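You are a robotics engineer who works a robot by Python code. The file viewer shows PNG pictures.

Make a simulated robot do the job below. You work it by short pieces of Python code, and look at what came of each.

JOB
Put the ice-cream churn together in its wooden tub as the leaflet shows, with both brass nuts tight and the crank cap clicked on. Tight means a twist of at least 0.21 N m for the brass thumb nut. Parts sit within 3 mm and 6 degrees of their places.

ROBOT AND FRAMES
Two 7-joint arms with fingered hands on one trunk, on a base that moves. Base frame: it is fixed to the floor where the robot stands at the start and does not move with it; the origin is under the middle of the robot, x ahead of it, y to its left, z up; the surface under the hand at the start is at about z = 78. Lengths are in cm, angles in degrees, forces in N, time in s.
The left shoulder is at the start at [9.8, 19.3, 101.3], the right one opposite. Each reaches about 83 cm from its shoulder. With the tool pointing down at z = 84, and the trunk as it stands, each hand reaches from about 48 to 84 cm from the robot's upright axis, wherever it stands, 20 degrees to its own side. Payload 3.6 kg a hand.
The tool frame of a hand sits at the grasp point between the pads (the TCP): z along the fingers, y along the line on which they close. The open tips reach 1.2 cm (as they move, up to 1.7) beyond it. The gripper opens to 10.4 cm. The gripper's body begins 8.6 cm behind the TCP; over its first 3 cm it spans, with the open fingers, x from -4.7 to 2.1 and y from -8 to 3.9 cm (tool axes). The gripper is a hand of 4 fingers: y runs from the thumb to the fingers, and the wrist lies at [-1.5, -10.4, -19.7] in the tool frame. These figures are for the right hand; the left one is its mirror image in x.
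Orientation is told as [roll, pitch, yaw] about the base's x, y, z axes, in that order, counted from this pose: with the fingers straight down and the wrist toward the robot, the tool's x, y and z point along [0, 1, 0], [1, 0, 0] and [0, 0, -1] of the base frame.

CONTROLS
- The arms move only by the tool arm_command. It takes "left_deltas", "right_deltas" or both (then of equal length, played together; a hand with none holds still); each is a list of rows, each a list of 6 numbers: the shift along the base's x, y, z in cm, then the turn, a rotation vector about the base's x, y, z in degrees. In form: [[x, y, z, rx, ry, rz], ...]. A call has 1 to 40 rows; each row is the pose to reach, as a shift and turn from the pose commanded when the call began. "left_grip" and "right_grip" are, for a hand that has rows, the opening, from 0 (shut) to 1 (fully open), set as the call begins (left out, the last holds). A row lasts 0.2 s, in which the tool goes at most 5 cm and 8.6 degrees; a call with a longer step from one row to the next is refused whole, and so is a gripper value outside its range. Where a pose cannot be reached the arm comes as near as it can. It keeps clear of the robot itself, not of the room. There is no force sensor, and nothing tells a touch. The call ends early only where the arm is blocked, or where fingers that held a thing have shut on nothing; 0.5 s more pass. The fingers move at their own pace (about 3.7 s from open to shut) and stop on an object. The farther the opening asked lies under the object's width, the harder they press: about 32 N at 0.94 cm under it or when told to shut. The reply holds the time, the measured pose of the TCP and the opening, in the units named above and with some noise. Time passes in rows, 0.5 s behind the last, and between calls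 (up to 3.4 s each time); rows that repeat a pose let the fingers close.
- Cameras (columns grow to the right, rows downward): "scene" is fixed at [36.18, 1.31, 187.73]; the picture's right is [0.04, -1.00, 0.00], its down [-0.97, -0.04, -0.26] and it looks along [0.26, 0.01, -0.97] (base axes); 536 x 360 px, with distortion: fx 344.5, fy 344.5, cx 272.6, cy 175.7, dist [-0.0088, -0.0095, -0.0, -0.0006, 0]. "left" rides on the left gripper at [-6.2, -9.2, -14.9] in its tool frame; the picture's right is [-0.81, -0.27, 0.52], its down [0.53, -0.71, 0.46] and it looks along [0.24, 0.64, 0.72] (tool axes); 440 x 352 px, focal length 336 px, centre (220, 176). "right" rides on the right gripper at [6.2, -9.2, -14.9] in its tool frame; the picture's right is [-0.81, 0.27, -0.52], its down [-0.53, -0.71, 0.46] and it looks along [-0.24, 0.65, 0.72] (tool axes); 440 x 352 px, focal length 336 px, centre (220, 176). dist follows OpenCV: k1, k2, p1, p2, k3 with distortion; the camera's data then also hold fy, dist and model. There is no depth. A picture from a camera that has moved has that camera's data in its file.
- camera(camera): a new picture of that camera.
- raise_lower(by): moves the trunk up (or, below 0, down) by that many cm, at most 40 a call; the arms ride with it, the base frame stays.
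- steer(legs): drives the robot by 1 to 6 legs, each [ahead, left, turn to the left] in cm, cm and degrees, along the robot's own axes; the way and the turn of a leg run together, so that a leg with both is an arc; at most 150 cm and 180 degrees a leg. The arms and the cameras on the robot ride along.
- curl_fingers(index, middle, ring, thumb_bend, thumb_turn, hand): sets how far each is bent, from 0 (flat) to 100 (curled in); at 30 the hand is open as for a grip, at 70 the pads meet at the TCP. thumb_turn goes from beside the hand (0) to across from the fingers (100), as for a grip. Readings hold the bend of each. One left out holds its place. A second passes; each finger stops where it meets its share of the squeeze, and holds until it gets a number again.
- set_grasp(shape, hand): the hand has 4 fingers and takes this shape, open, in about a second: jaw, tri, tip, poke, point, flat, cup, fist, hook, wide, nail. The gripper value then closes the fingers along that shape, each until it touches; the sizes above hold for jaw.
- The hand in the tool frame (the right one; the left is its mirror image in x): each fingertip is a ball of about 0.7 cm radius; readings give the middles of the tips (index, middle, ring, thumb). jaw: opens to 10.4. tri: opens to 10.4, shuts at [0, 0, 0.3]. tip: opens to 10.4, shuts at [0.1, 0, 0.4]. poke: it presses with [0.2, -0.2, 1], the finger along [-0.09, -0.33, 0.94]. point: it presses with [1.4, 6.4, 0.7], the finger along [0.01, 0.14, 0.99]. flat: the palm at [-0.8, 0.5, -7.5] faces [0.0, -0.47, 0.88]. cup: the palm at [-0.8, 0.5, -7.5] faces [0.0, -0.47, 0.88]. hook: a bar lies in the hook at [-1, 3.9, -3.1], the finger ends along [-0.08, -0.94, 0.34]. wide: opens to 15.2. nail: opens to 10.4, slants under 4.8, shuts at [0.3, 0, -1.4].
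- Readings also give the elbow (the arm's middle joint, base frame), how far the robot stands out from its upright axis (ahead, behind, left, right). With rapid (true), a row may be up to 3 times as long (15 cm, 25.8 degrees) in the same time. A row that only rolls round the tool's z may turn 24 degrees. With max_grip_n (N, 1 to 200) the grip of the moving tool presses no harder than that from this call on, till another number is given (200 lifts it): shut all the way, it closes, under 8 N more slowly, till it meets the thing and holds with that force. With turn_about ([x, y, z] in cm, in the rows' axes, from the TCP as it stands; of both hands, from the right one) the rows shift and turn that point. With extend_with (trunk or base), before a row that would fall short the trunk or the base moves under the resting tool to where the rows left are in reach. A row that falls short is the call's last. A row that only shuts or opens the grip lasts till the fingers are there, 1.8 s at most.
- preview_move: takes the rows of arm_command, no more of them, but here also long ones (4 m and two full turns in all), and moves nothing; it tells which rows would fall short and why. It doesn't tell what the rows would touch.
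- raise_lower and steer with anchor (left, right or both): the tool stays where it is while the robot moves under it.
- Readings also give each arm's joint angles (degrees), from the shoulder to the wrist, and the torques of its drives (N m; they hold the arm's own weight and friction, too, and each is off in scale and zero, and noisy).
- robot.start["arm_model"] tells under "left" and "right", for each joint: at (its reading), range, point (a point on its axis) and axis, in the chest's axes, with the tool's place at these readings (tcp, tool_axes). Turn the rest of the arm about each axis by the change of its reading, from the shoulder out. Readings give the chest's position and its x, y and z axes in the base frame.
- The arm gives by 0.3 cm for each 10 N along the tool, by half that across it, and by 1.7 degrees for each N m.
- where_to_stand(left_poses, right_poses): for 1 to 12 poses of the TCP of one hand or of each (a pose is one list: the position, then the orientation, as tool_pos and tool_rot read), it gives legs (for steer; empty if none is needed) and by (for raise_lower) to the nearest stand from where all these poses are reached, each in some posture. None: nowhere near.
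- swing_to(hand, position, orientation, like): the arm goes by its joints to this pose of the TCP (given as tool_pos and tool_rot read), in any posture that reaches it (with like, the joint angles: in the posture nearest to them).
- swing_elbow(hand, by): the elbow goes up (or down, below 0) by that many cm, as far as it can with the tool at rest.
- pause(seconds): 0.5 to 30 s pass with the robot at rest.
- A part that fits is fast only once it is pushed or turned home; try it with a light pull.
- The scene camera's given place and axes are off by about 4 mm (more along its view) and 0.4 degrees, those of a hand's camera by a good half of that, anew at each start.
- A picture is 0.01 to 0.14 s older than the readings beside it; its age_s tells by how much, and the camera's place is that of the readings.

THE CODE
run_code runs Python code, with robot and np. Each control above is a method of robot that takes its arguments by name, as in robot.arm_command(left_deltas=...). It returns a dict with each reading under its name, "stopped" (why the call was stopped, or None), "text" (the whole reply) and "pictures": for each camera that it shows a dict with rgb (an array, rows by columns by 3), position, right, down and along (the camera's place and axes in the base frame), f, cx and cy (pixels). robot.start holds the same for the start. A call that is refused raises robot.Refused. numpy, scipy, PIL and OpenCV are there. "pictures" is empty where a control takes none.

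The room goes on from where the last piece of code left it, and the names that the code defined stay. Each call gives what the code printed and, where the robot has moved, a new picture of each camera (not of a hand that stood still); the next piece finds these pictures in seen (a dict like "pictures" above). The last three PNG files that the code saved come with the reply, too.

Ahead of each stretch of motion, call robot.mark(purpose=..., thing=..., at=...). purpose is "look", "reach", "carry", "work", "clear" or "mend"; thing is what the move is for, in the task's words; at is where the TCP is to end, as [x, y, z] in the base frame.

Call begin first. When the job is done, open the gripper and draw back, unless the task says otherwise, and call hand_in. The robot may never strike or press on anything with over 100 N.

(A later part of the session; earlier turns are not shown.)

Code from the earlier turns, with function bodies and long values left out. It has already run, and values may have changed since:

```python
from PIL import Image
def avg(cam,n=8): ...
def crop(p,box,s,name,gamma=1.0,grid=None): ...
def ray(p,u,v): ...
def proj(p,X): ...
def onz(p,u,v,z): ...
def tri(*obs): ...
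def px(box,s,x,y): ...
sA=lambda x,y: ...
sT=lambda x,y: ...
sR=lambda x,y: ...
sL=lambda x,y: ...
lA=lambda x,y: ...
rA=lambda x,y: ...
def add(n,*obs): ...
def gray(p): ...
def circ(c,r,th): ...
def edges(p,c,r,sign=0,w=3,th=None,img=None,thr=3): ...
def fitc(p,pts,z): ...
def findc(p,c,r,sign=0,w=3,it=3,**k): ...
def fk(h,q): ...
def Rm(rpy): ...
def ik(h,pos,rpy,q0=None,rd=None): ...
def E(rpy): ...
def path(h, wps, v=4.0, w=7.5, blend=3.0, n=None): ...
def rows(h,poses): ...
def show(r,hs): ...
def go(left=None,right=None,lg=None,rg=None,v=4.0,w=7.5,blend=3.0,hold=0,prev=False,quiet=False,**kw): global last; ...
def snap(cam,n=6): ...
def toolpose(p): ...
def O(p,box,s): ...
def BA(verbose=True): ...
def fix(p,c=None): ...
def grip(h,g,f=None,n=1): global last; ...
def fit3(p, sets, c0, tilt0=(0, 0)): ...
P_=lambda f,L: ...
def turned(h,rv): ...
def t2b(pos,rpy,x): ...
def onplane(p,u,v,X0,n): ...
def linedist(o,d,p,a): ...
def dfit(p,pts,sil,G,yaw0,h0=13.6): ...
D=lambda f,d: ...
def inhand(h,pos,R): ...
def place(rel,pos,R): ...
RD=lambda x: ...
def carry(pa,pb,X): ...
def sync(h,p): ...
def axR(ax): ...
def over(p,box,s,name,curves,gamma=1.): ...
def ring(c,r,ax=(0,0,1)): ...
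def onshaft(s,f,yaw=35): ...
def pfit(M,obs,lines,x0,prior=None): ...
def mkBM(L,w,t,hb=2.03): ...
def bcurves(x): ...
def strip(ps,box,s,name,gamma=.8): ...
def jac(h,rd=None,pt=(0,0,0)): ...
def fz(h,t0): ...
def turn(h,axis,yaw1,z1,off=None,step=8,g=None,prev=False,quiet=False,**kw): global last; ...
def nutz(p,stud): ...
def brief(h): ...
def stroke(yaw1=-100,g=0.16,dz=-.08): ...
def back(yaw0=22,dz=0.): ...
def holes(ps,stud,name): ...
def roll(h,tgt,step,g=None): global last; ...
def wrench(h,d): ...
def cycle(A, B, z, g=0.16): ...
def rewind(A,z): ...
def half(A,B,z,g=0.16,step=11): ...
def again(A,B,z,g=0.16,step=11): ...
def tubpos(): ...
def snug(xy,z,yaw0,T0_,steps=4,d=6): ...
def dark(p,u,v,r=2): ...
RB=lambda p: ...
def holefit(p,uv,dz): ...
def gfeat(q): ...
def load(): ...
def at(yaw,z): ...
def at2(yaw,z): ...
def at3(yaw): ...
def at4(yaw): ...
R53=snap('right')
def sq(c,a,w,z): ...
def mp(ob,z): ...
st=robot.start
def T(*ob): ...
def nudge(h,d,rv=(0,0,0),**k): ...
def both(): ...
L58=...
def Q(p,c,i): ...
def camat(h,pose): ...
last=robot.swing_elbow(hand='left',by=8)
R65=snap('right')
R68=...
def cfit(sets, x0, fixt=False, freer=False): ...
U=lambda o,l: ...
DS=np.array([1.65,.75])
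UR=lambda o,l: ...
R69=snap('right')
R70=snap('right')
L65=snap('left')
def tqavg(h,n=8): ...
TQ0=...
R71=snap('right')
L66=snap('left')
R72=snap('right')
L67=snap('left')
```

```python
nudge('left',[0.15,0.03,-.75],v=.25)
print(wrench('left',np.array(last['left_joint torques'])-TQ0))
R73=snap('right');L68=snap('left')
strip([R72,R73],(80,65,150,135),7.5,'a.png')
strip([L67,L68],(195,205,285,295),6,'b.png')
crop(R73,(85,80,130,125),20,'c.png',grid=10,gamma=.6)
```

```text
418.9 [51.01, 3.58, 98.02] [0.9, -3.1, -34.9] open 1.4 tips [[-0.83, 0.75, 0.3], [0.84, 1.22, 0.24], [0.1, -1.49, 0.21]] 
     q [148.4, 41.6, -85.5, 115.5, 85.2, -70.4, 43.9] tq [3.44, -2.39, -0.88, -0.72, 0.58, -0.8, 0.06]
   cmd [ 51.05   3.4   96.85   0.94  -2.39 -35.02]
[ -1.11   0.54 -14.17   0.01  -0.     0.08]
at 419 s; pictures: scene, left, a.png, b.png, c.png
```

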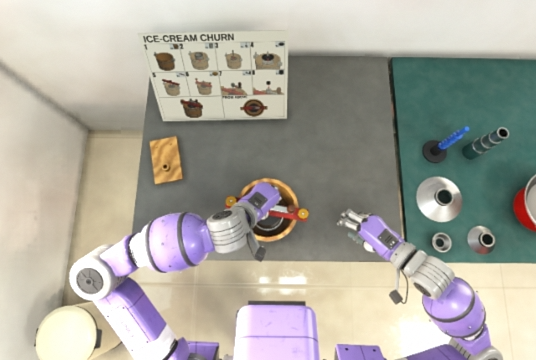

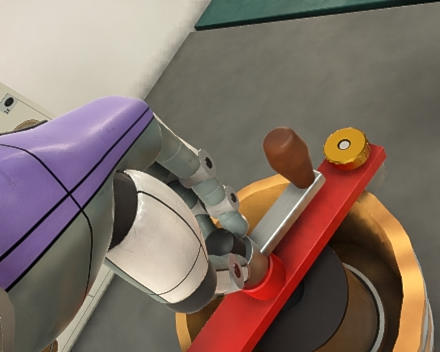

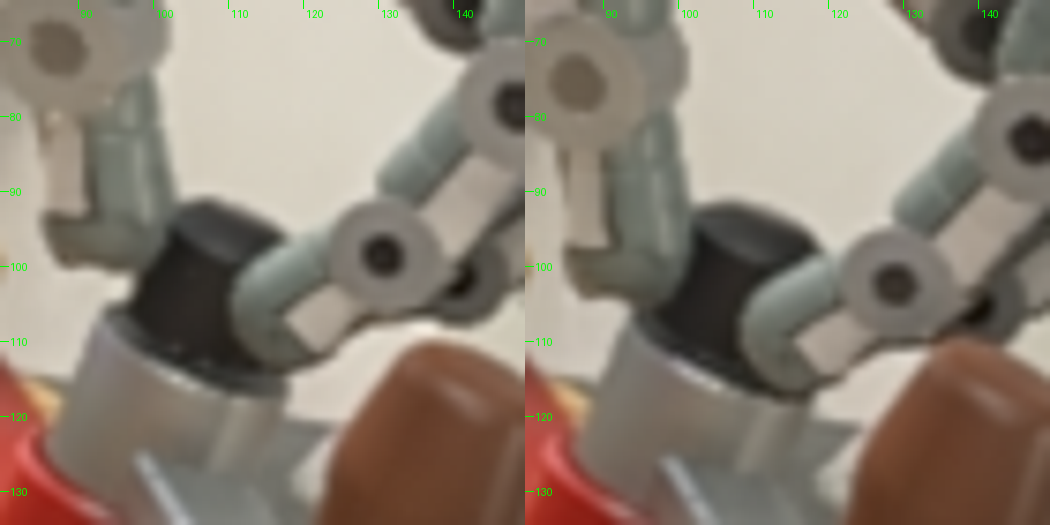

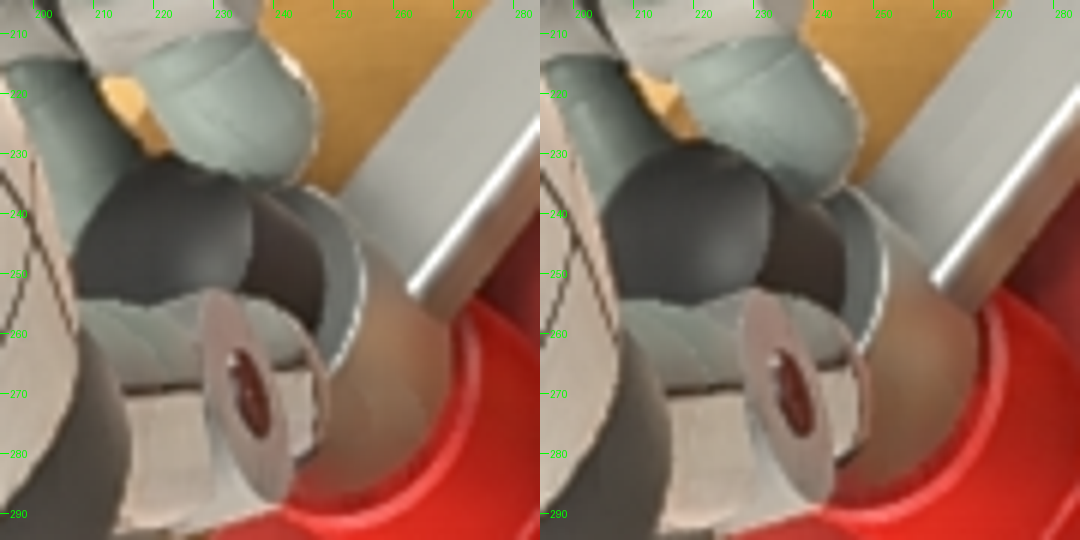

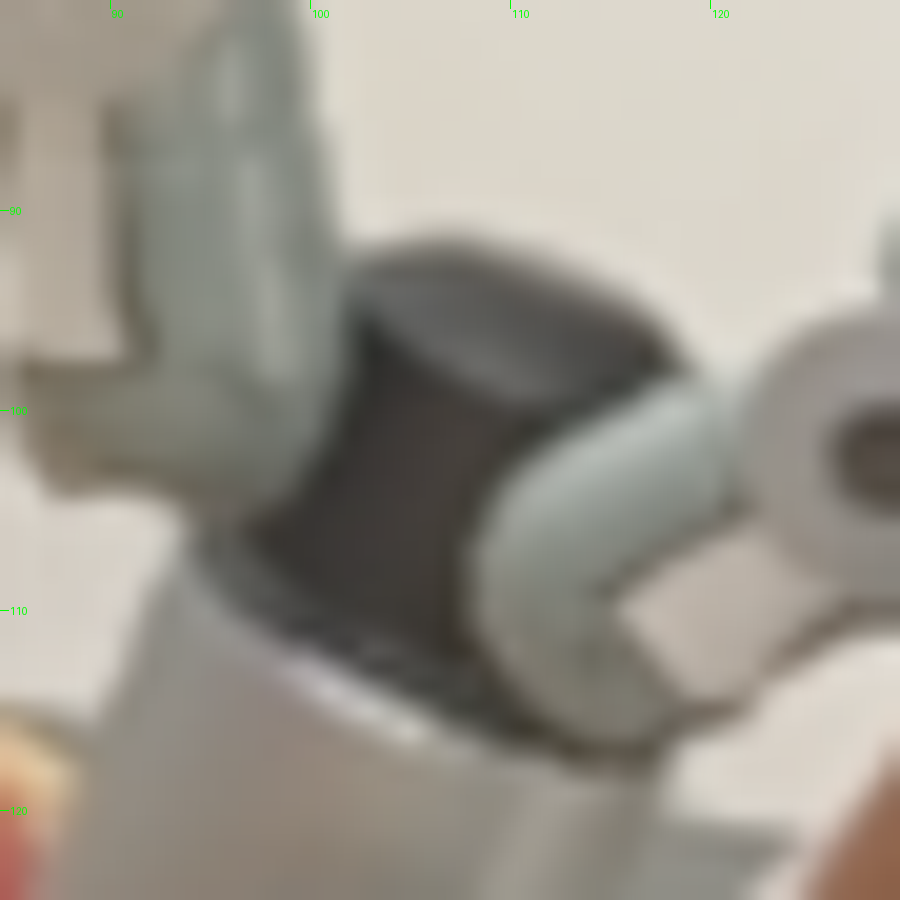

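```python
robot.mark(purpose='work',thing='crank cap',at=[50.95,3.45,98.5])
nudge('left',[-0.1,0.05,1.65],v=.5)
print(wrench('left',np.array(last['left_joint torques'])-TQ0))
R74=snap('right');L69=snap('left')
strip([R73,R74],(70,75,160,175),6,'a.png')
strip([L68,L69],(195,205,285,295),6,'b.png')
crop(R74,(85,80,130,125),20,'c.png',grid=10,gamma=.6)
```

```text
420.4 [51.04, 3.56, 98.6] [0.9, -2.3, -35.0] open 1.34 tips [[-0.91, 0.88, 0.29], [0.94, 1.25, 0.32], [-0.05, -1.5, 0.1]] 
     q [148.9, 41.3, -84.7, 114.7, 86.6, -71.6, 43.1] tq [10.62, -1.71, 5.27, -3.34, -0.49, 0.72, 0.15]
   cmd [ 50.95   3.45  98.5    0.94  -2.39 -35.02]
[-0.6   0.29  1.89  0.    0.01 -0.  ]
at 420 s; pictures: scene, left, a.png, b.png, c.png
```

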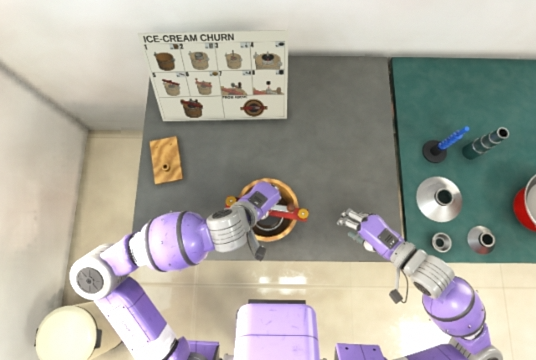

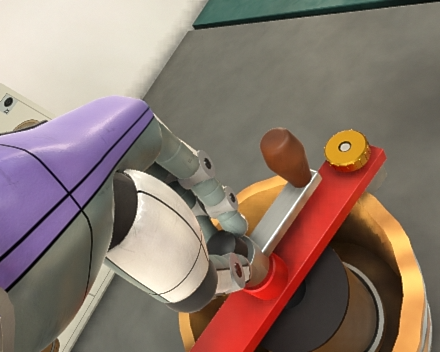

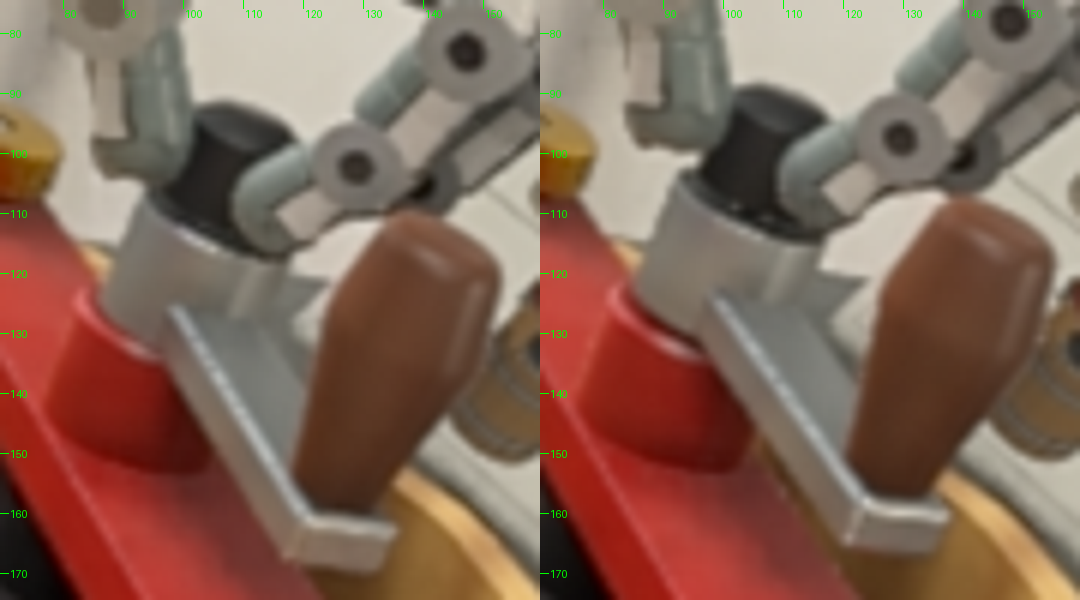

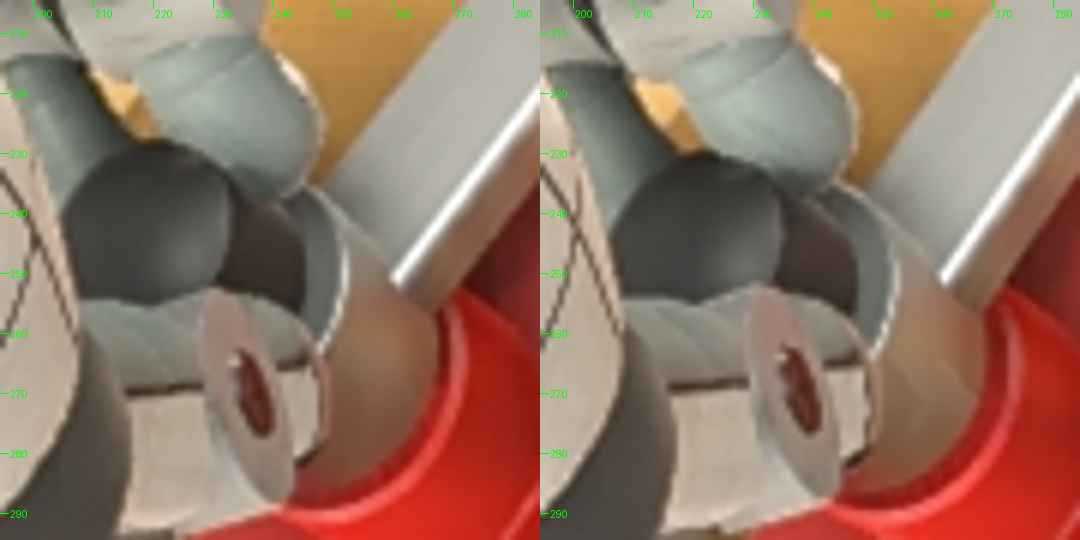

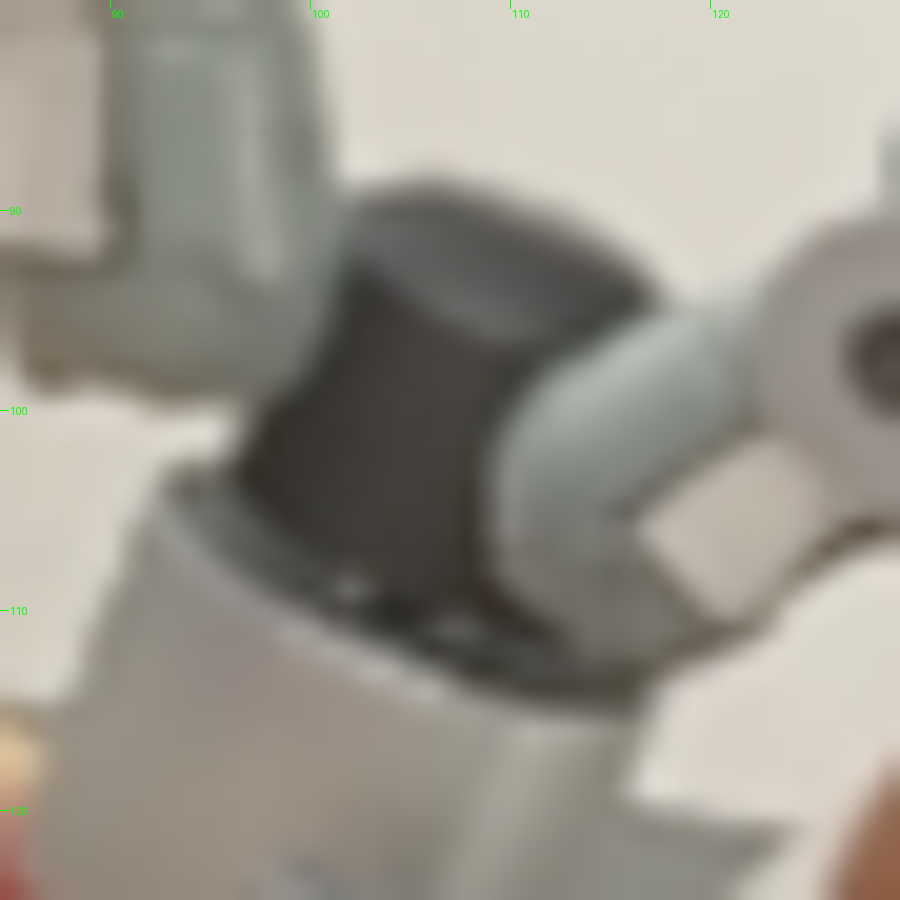

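```python
from scipy.ndimage import map_coordinates as mc
q=fix(R68)
def prof(p,lat,zs,dep):
    t=np.array([.83,-.56,0]);n=np.array([.56,.83,0])
    g=np.array(p['rgb']).astype(float).mean(2);out=0
    for l in lat:
        uv=proj(q,np.array([np.array([51.09,3.76,z])+l*t+dep*n for z in zs]))-DS
        out=out+mc(g,[uv[:,1],uv[:,0]],order=3)
    return out/len(lat)
zs=np.arange(96,100.6,.01)
for nm,p in dict(R68=R68,R69=R69,R70=R70,R71=R71,R72=R72,R73=R73,R74=R74).items():
    a=prof(p,np.linspace(-.4,.2,7),zs,0);g=np.gradient(a);m=zs>98;zt=zs[m][np.argmax(g[m])]
    b=prof(p,np.linspace(-.6,-.1,6),zs,-1.25);g=np.gradient(b);m=(zs>96.4)&(zs<97.3);zh=zs[m][np.argmin(g[m])];zm=zs[m][np.argmax(b[m])]
    print(nm,round(zt,2),round(zh,2),round(zm,2),round(zt-zm,2))
strip([R68,R71,R72],(88,85,124,123),10,'a.png')
crop(L58,(335,102,380,147),18,'b.png',grid=10)
crop(R53,(225,55,305,125),11,'c.png',grid=10)
```

```text
R68 100.59 97.29 97.22 3.37
R69 99.94 96.82 97.23 2.71
R70 99.25 96.82 97.25 2.0
R71 98.87 96.82 96.71 2.16
R72 98.73 96.79 96.68 2.05
R73 98.7 96.79 96.68 2.02
R74 98.95 96.98 96.86 2.09
at 420 s; pictures: a.png, b.png, c.png
```

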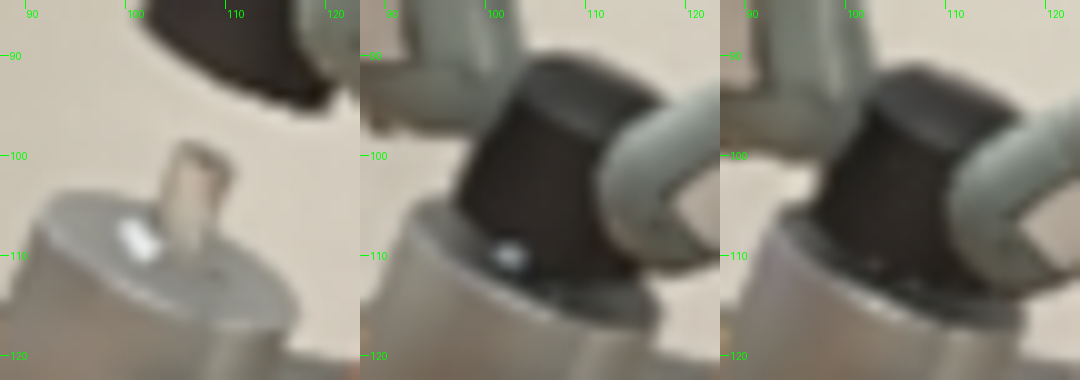

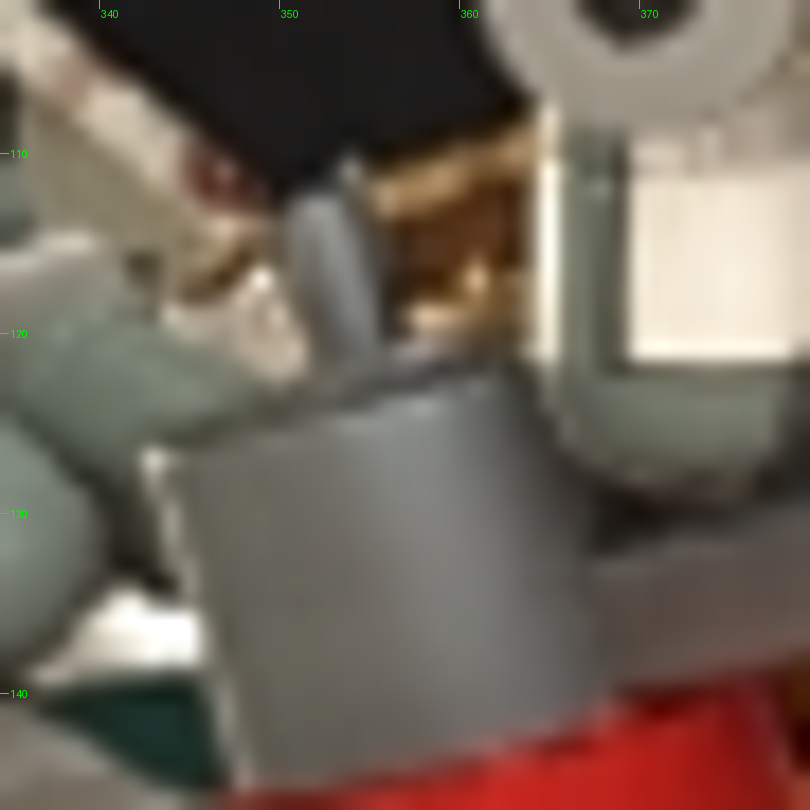

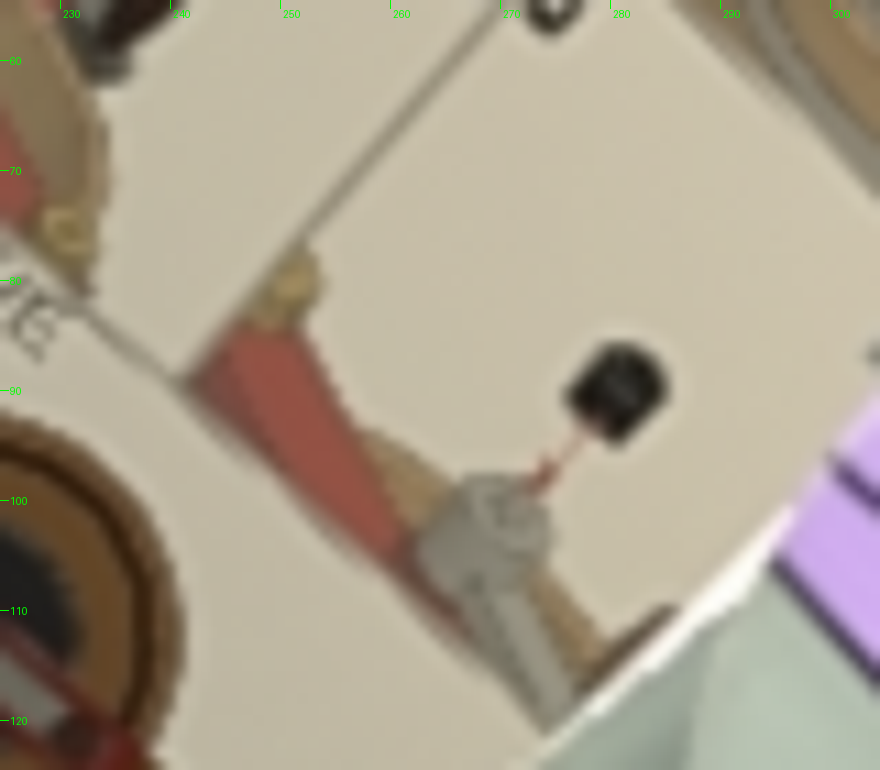

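```python
robot.mark(purpose='work',thing='crank cap',at=[51.0,3.42,97.7])
nudge('left',[0.05,-0.03,-.8],v=.4)
print(wrench('left',np.array(last['left_joint torques'])-TQ0))
R75=snap('right')
robot.mark(purpose='clear',thing='crank cap',at=[57,22,105])
grip('left',3.4/10.4,n=1)
wps=[[51.0,3.6,104,0,0,-35],[57,22,105,0,-15,-50]]
r=go(left=wps,prev=True)
if 'every row' in r['text']:
    go(left=wps,blend=2,v=3.5,quiet=True);brief('left')
R76=snap('right');L70=snap('left');S54=snap('scene')
crop(R76,(0,70,200,320),4,'a.png',grid=20)
crop(L70,(0,0,440,352),2.2,'b.png',grid=20)
crop(S54,(215,160,325,260),8,'c.png',grid=20)
for nm,p in dict(R75=R75,R76=R76).items():
    a=prof(p,np.linspace(-.4,.2,7),zs,0);g=np.gradient(a);m=zs>98;zt=zs[m][np.argmax(g[m])]
    b=prof(p,np.linspace(-.6,-.1,6),zs,-1.25);g=np.gradient(b);m=(zs>96.4)&(zs<97.3);zh=zs[m][np.argmin(g[m])];zm=zs[m][np.argmax(b[m])]
    print(nm,round(zt,2),round(zh,2),round(zm,2),round(zt-zm,2))
```

```text
421.7 [50.93, 3.48, 97.97] [1.0, -2.4, -35.0] open 1.42 tips [[-0.92, 0.77, 0.3], [0.91, 1.19, 0.28], [-0.05, -1.5, 0.1]] 
     q [149.5, 41.4, -86.2, 115.0, 86.4, -70.3, 43.4] tq [8.24, -1.17, 3.58, -2.91, -0.52, 0.39, 0.13]
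   cmd [ 51.     3.42  97.7    0.94  -2.39 -35.02]
[ 0.91  0.14 -2.77 -0.    0.    0.04]
t 423.2 stopped None chest [8.25, -0.03, 102.88]
left [51.09, 3.5, 97.79] [0.9, -2.2, -35.0] cmd [51.    3.42 97.7 ] open 3.52 bend [57.0, 57.0, 96.0, 55.0, 100.0] 
  tips [[-0.89, 2.2, 0.41], [0.95, 2.42, 0.36], [2.52, -0.73, -5.66], [0.0, -2.53, 0.21]] 
  q [149.2, 41.5, -86.4, 115.2, 86.1, -70.1, 43.6] tq [9.79, -1.28, 4.94, -3.07, -0.49, 0.67, 0.15]
every row is in reach
left fingertips at the last pose, as now bent (base frame): [[57.9, 19.7, 105.2], [59.3, 20.8, 105.3], [57.6, 25.3, 110.3], [55.5, 23.9, 104.2]]
   425.5 [57.19, 22.24, 105.01] [0.1, -14.9, -49.7] open 3.25 tips [[-0.89, 2.2, 0.41], [0.95, 2.42, 0.36], [0.03, -2.51, 0.29]] 
     q [138.9, 62.0, -69.1, 91.5, 111.5, -71.0, -15.4] tq [8.93, -1.64, 4.7, -1.25, 0.47, 1.06, 0.13]
R75 98.77 96.81 96.7 2.07
R76 98.74 96.79 96.68 2.06
at 425 s; pictures: scene, left, a.png, b.png, c.png
```

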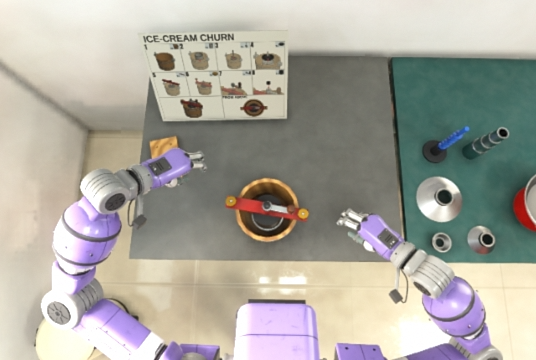

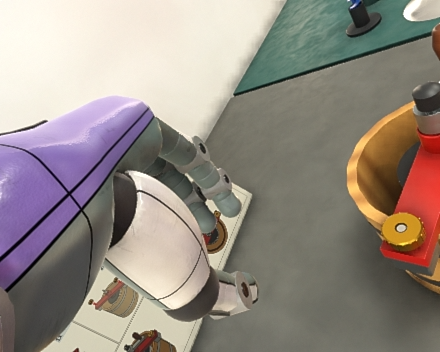

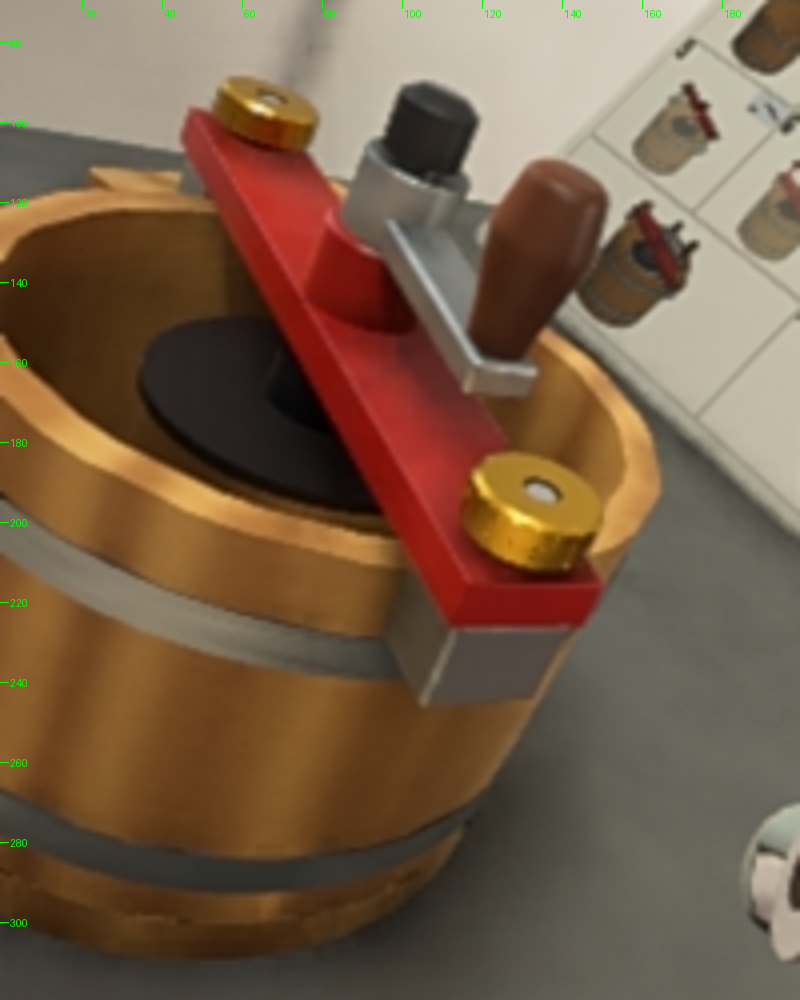

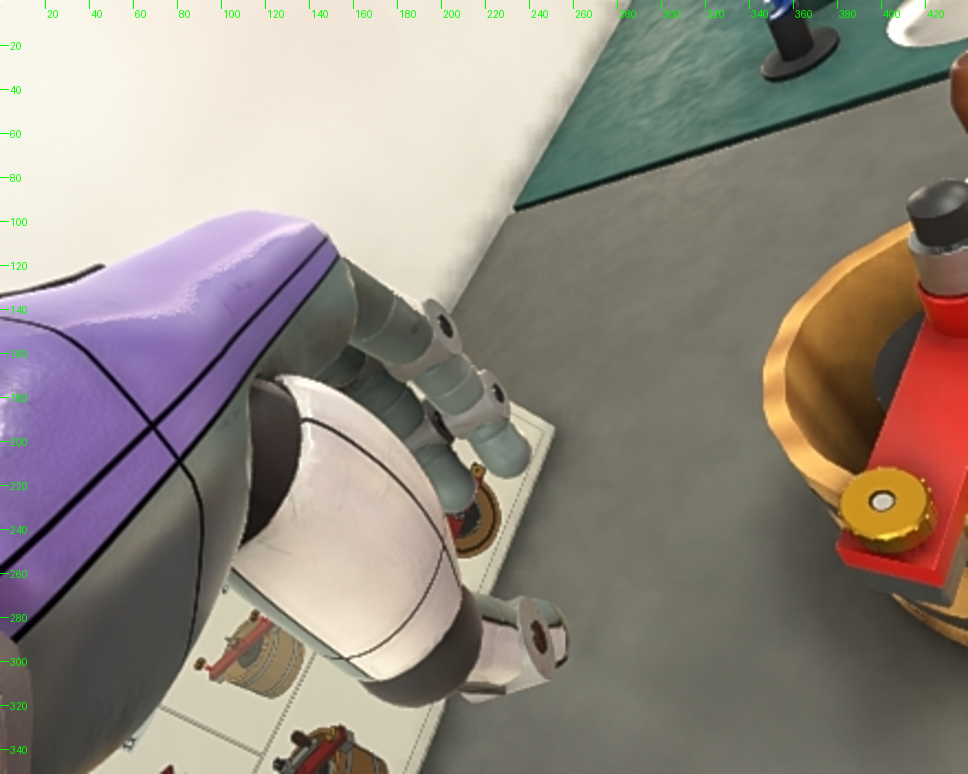

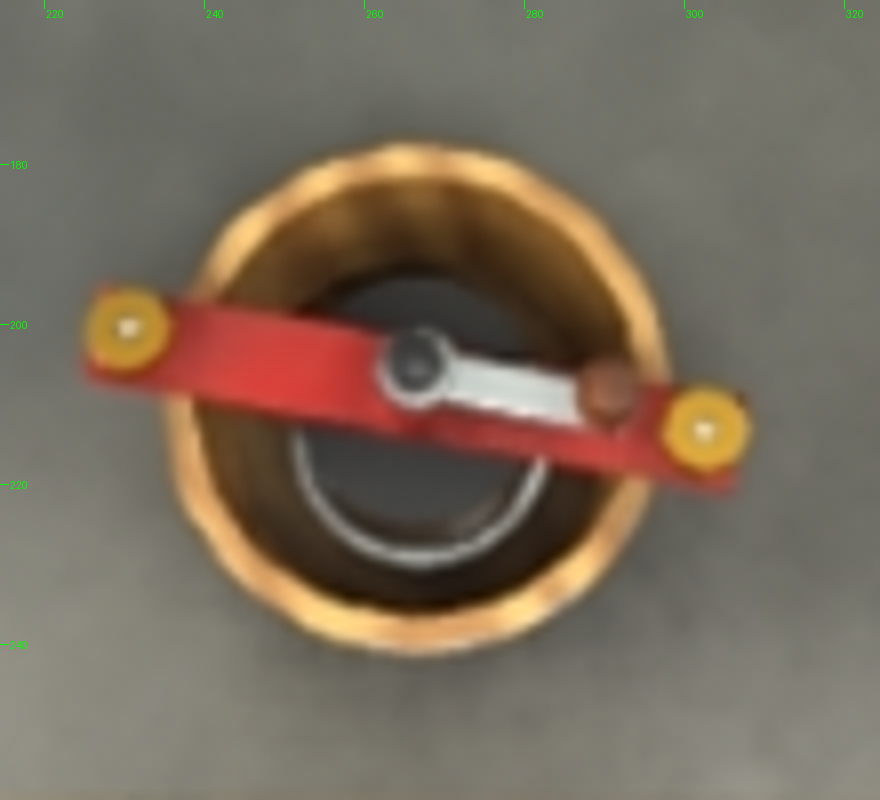

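```python
strip([R65,R76],(20,80,170,230),3.6,'a.png')
oS=O(S54,(215,160,325,260),8);oR=O(R76,(0,70,200,320),4)
K=T(oS(608,386),(R76,*(np.array(oR(563,180)[1:])+DS)));C=T(oS(416,360),(R76,*(np.array(oR(440,100)[1:])+DS)))
print(K,C,np.degrees(np.arctan2(*(K[0]-C[0])[1::-1])))
print(onplane(R76,*(np.array(oR(503,364)[1:])+DS),np.array([51.09,3.76,95])+7.17*E([0,0,-97.6]).apply([1,0,0]),E([0,0,-97.6]).apply([1,0,0])))
im=Image.new('RGB',(1072,360));im.paste(Image.fromarray(np.array(st['pictures']['scene']['rgb']).astype(np.uint8)),(0,0));im.paste(Image.fromarray(np.array(S54['rgb']).astype(np.uint8)),(536,0));im.save('b.png')
```

```text
(array([50.31, -2.52, 99.49]), [0.06, 0.06]) (array([51.07,  3.7 , 98.52]), [0.09, 0.09]) -96.96623985249197
[50.18 -3.35 95.34]
at 425 s; pictures: a.png, b.png
```

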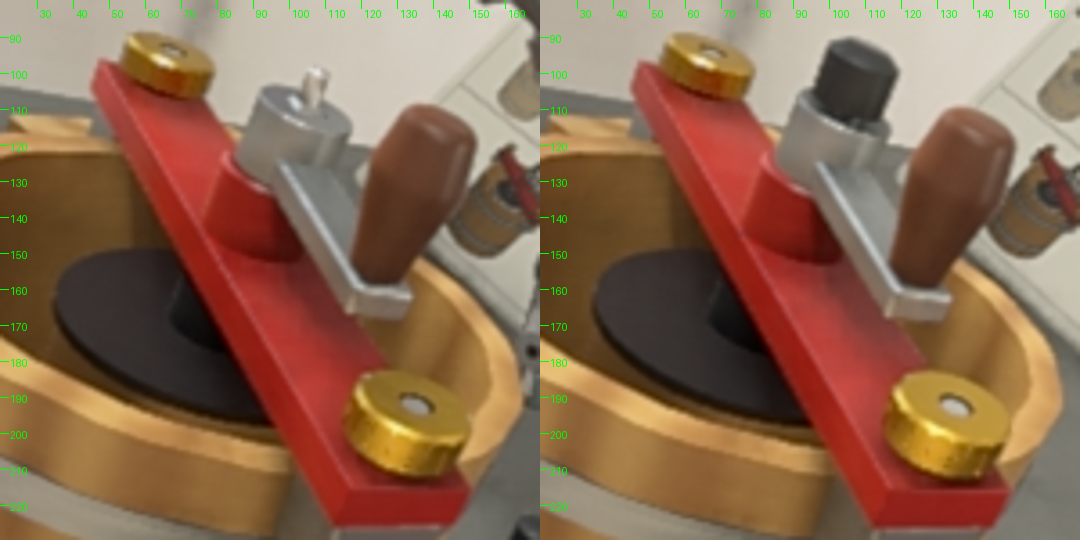

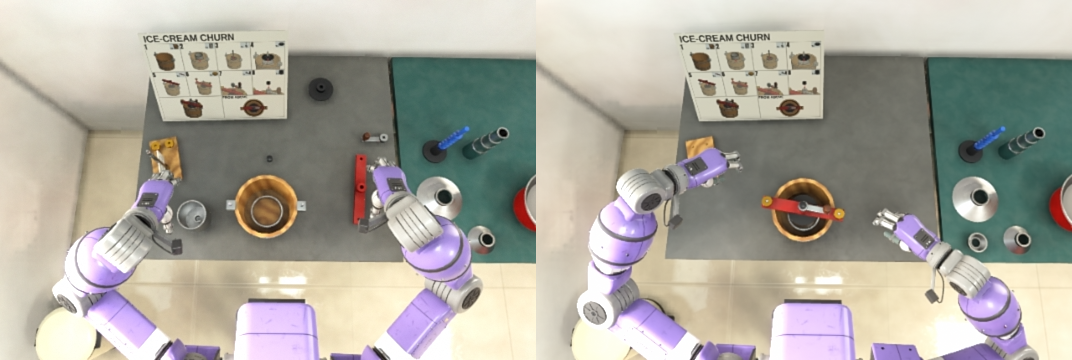

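Request:
hand_in()

```text
Handed in.
```

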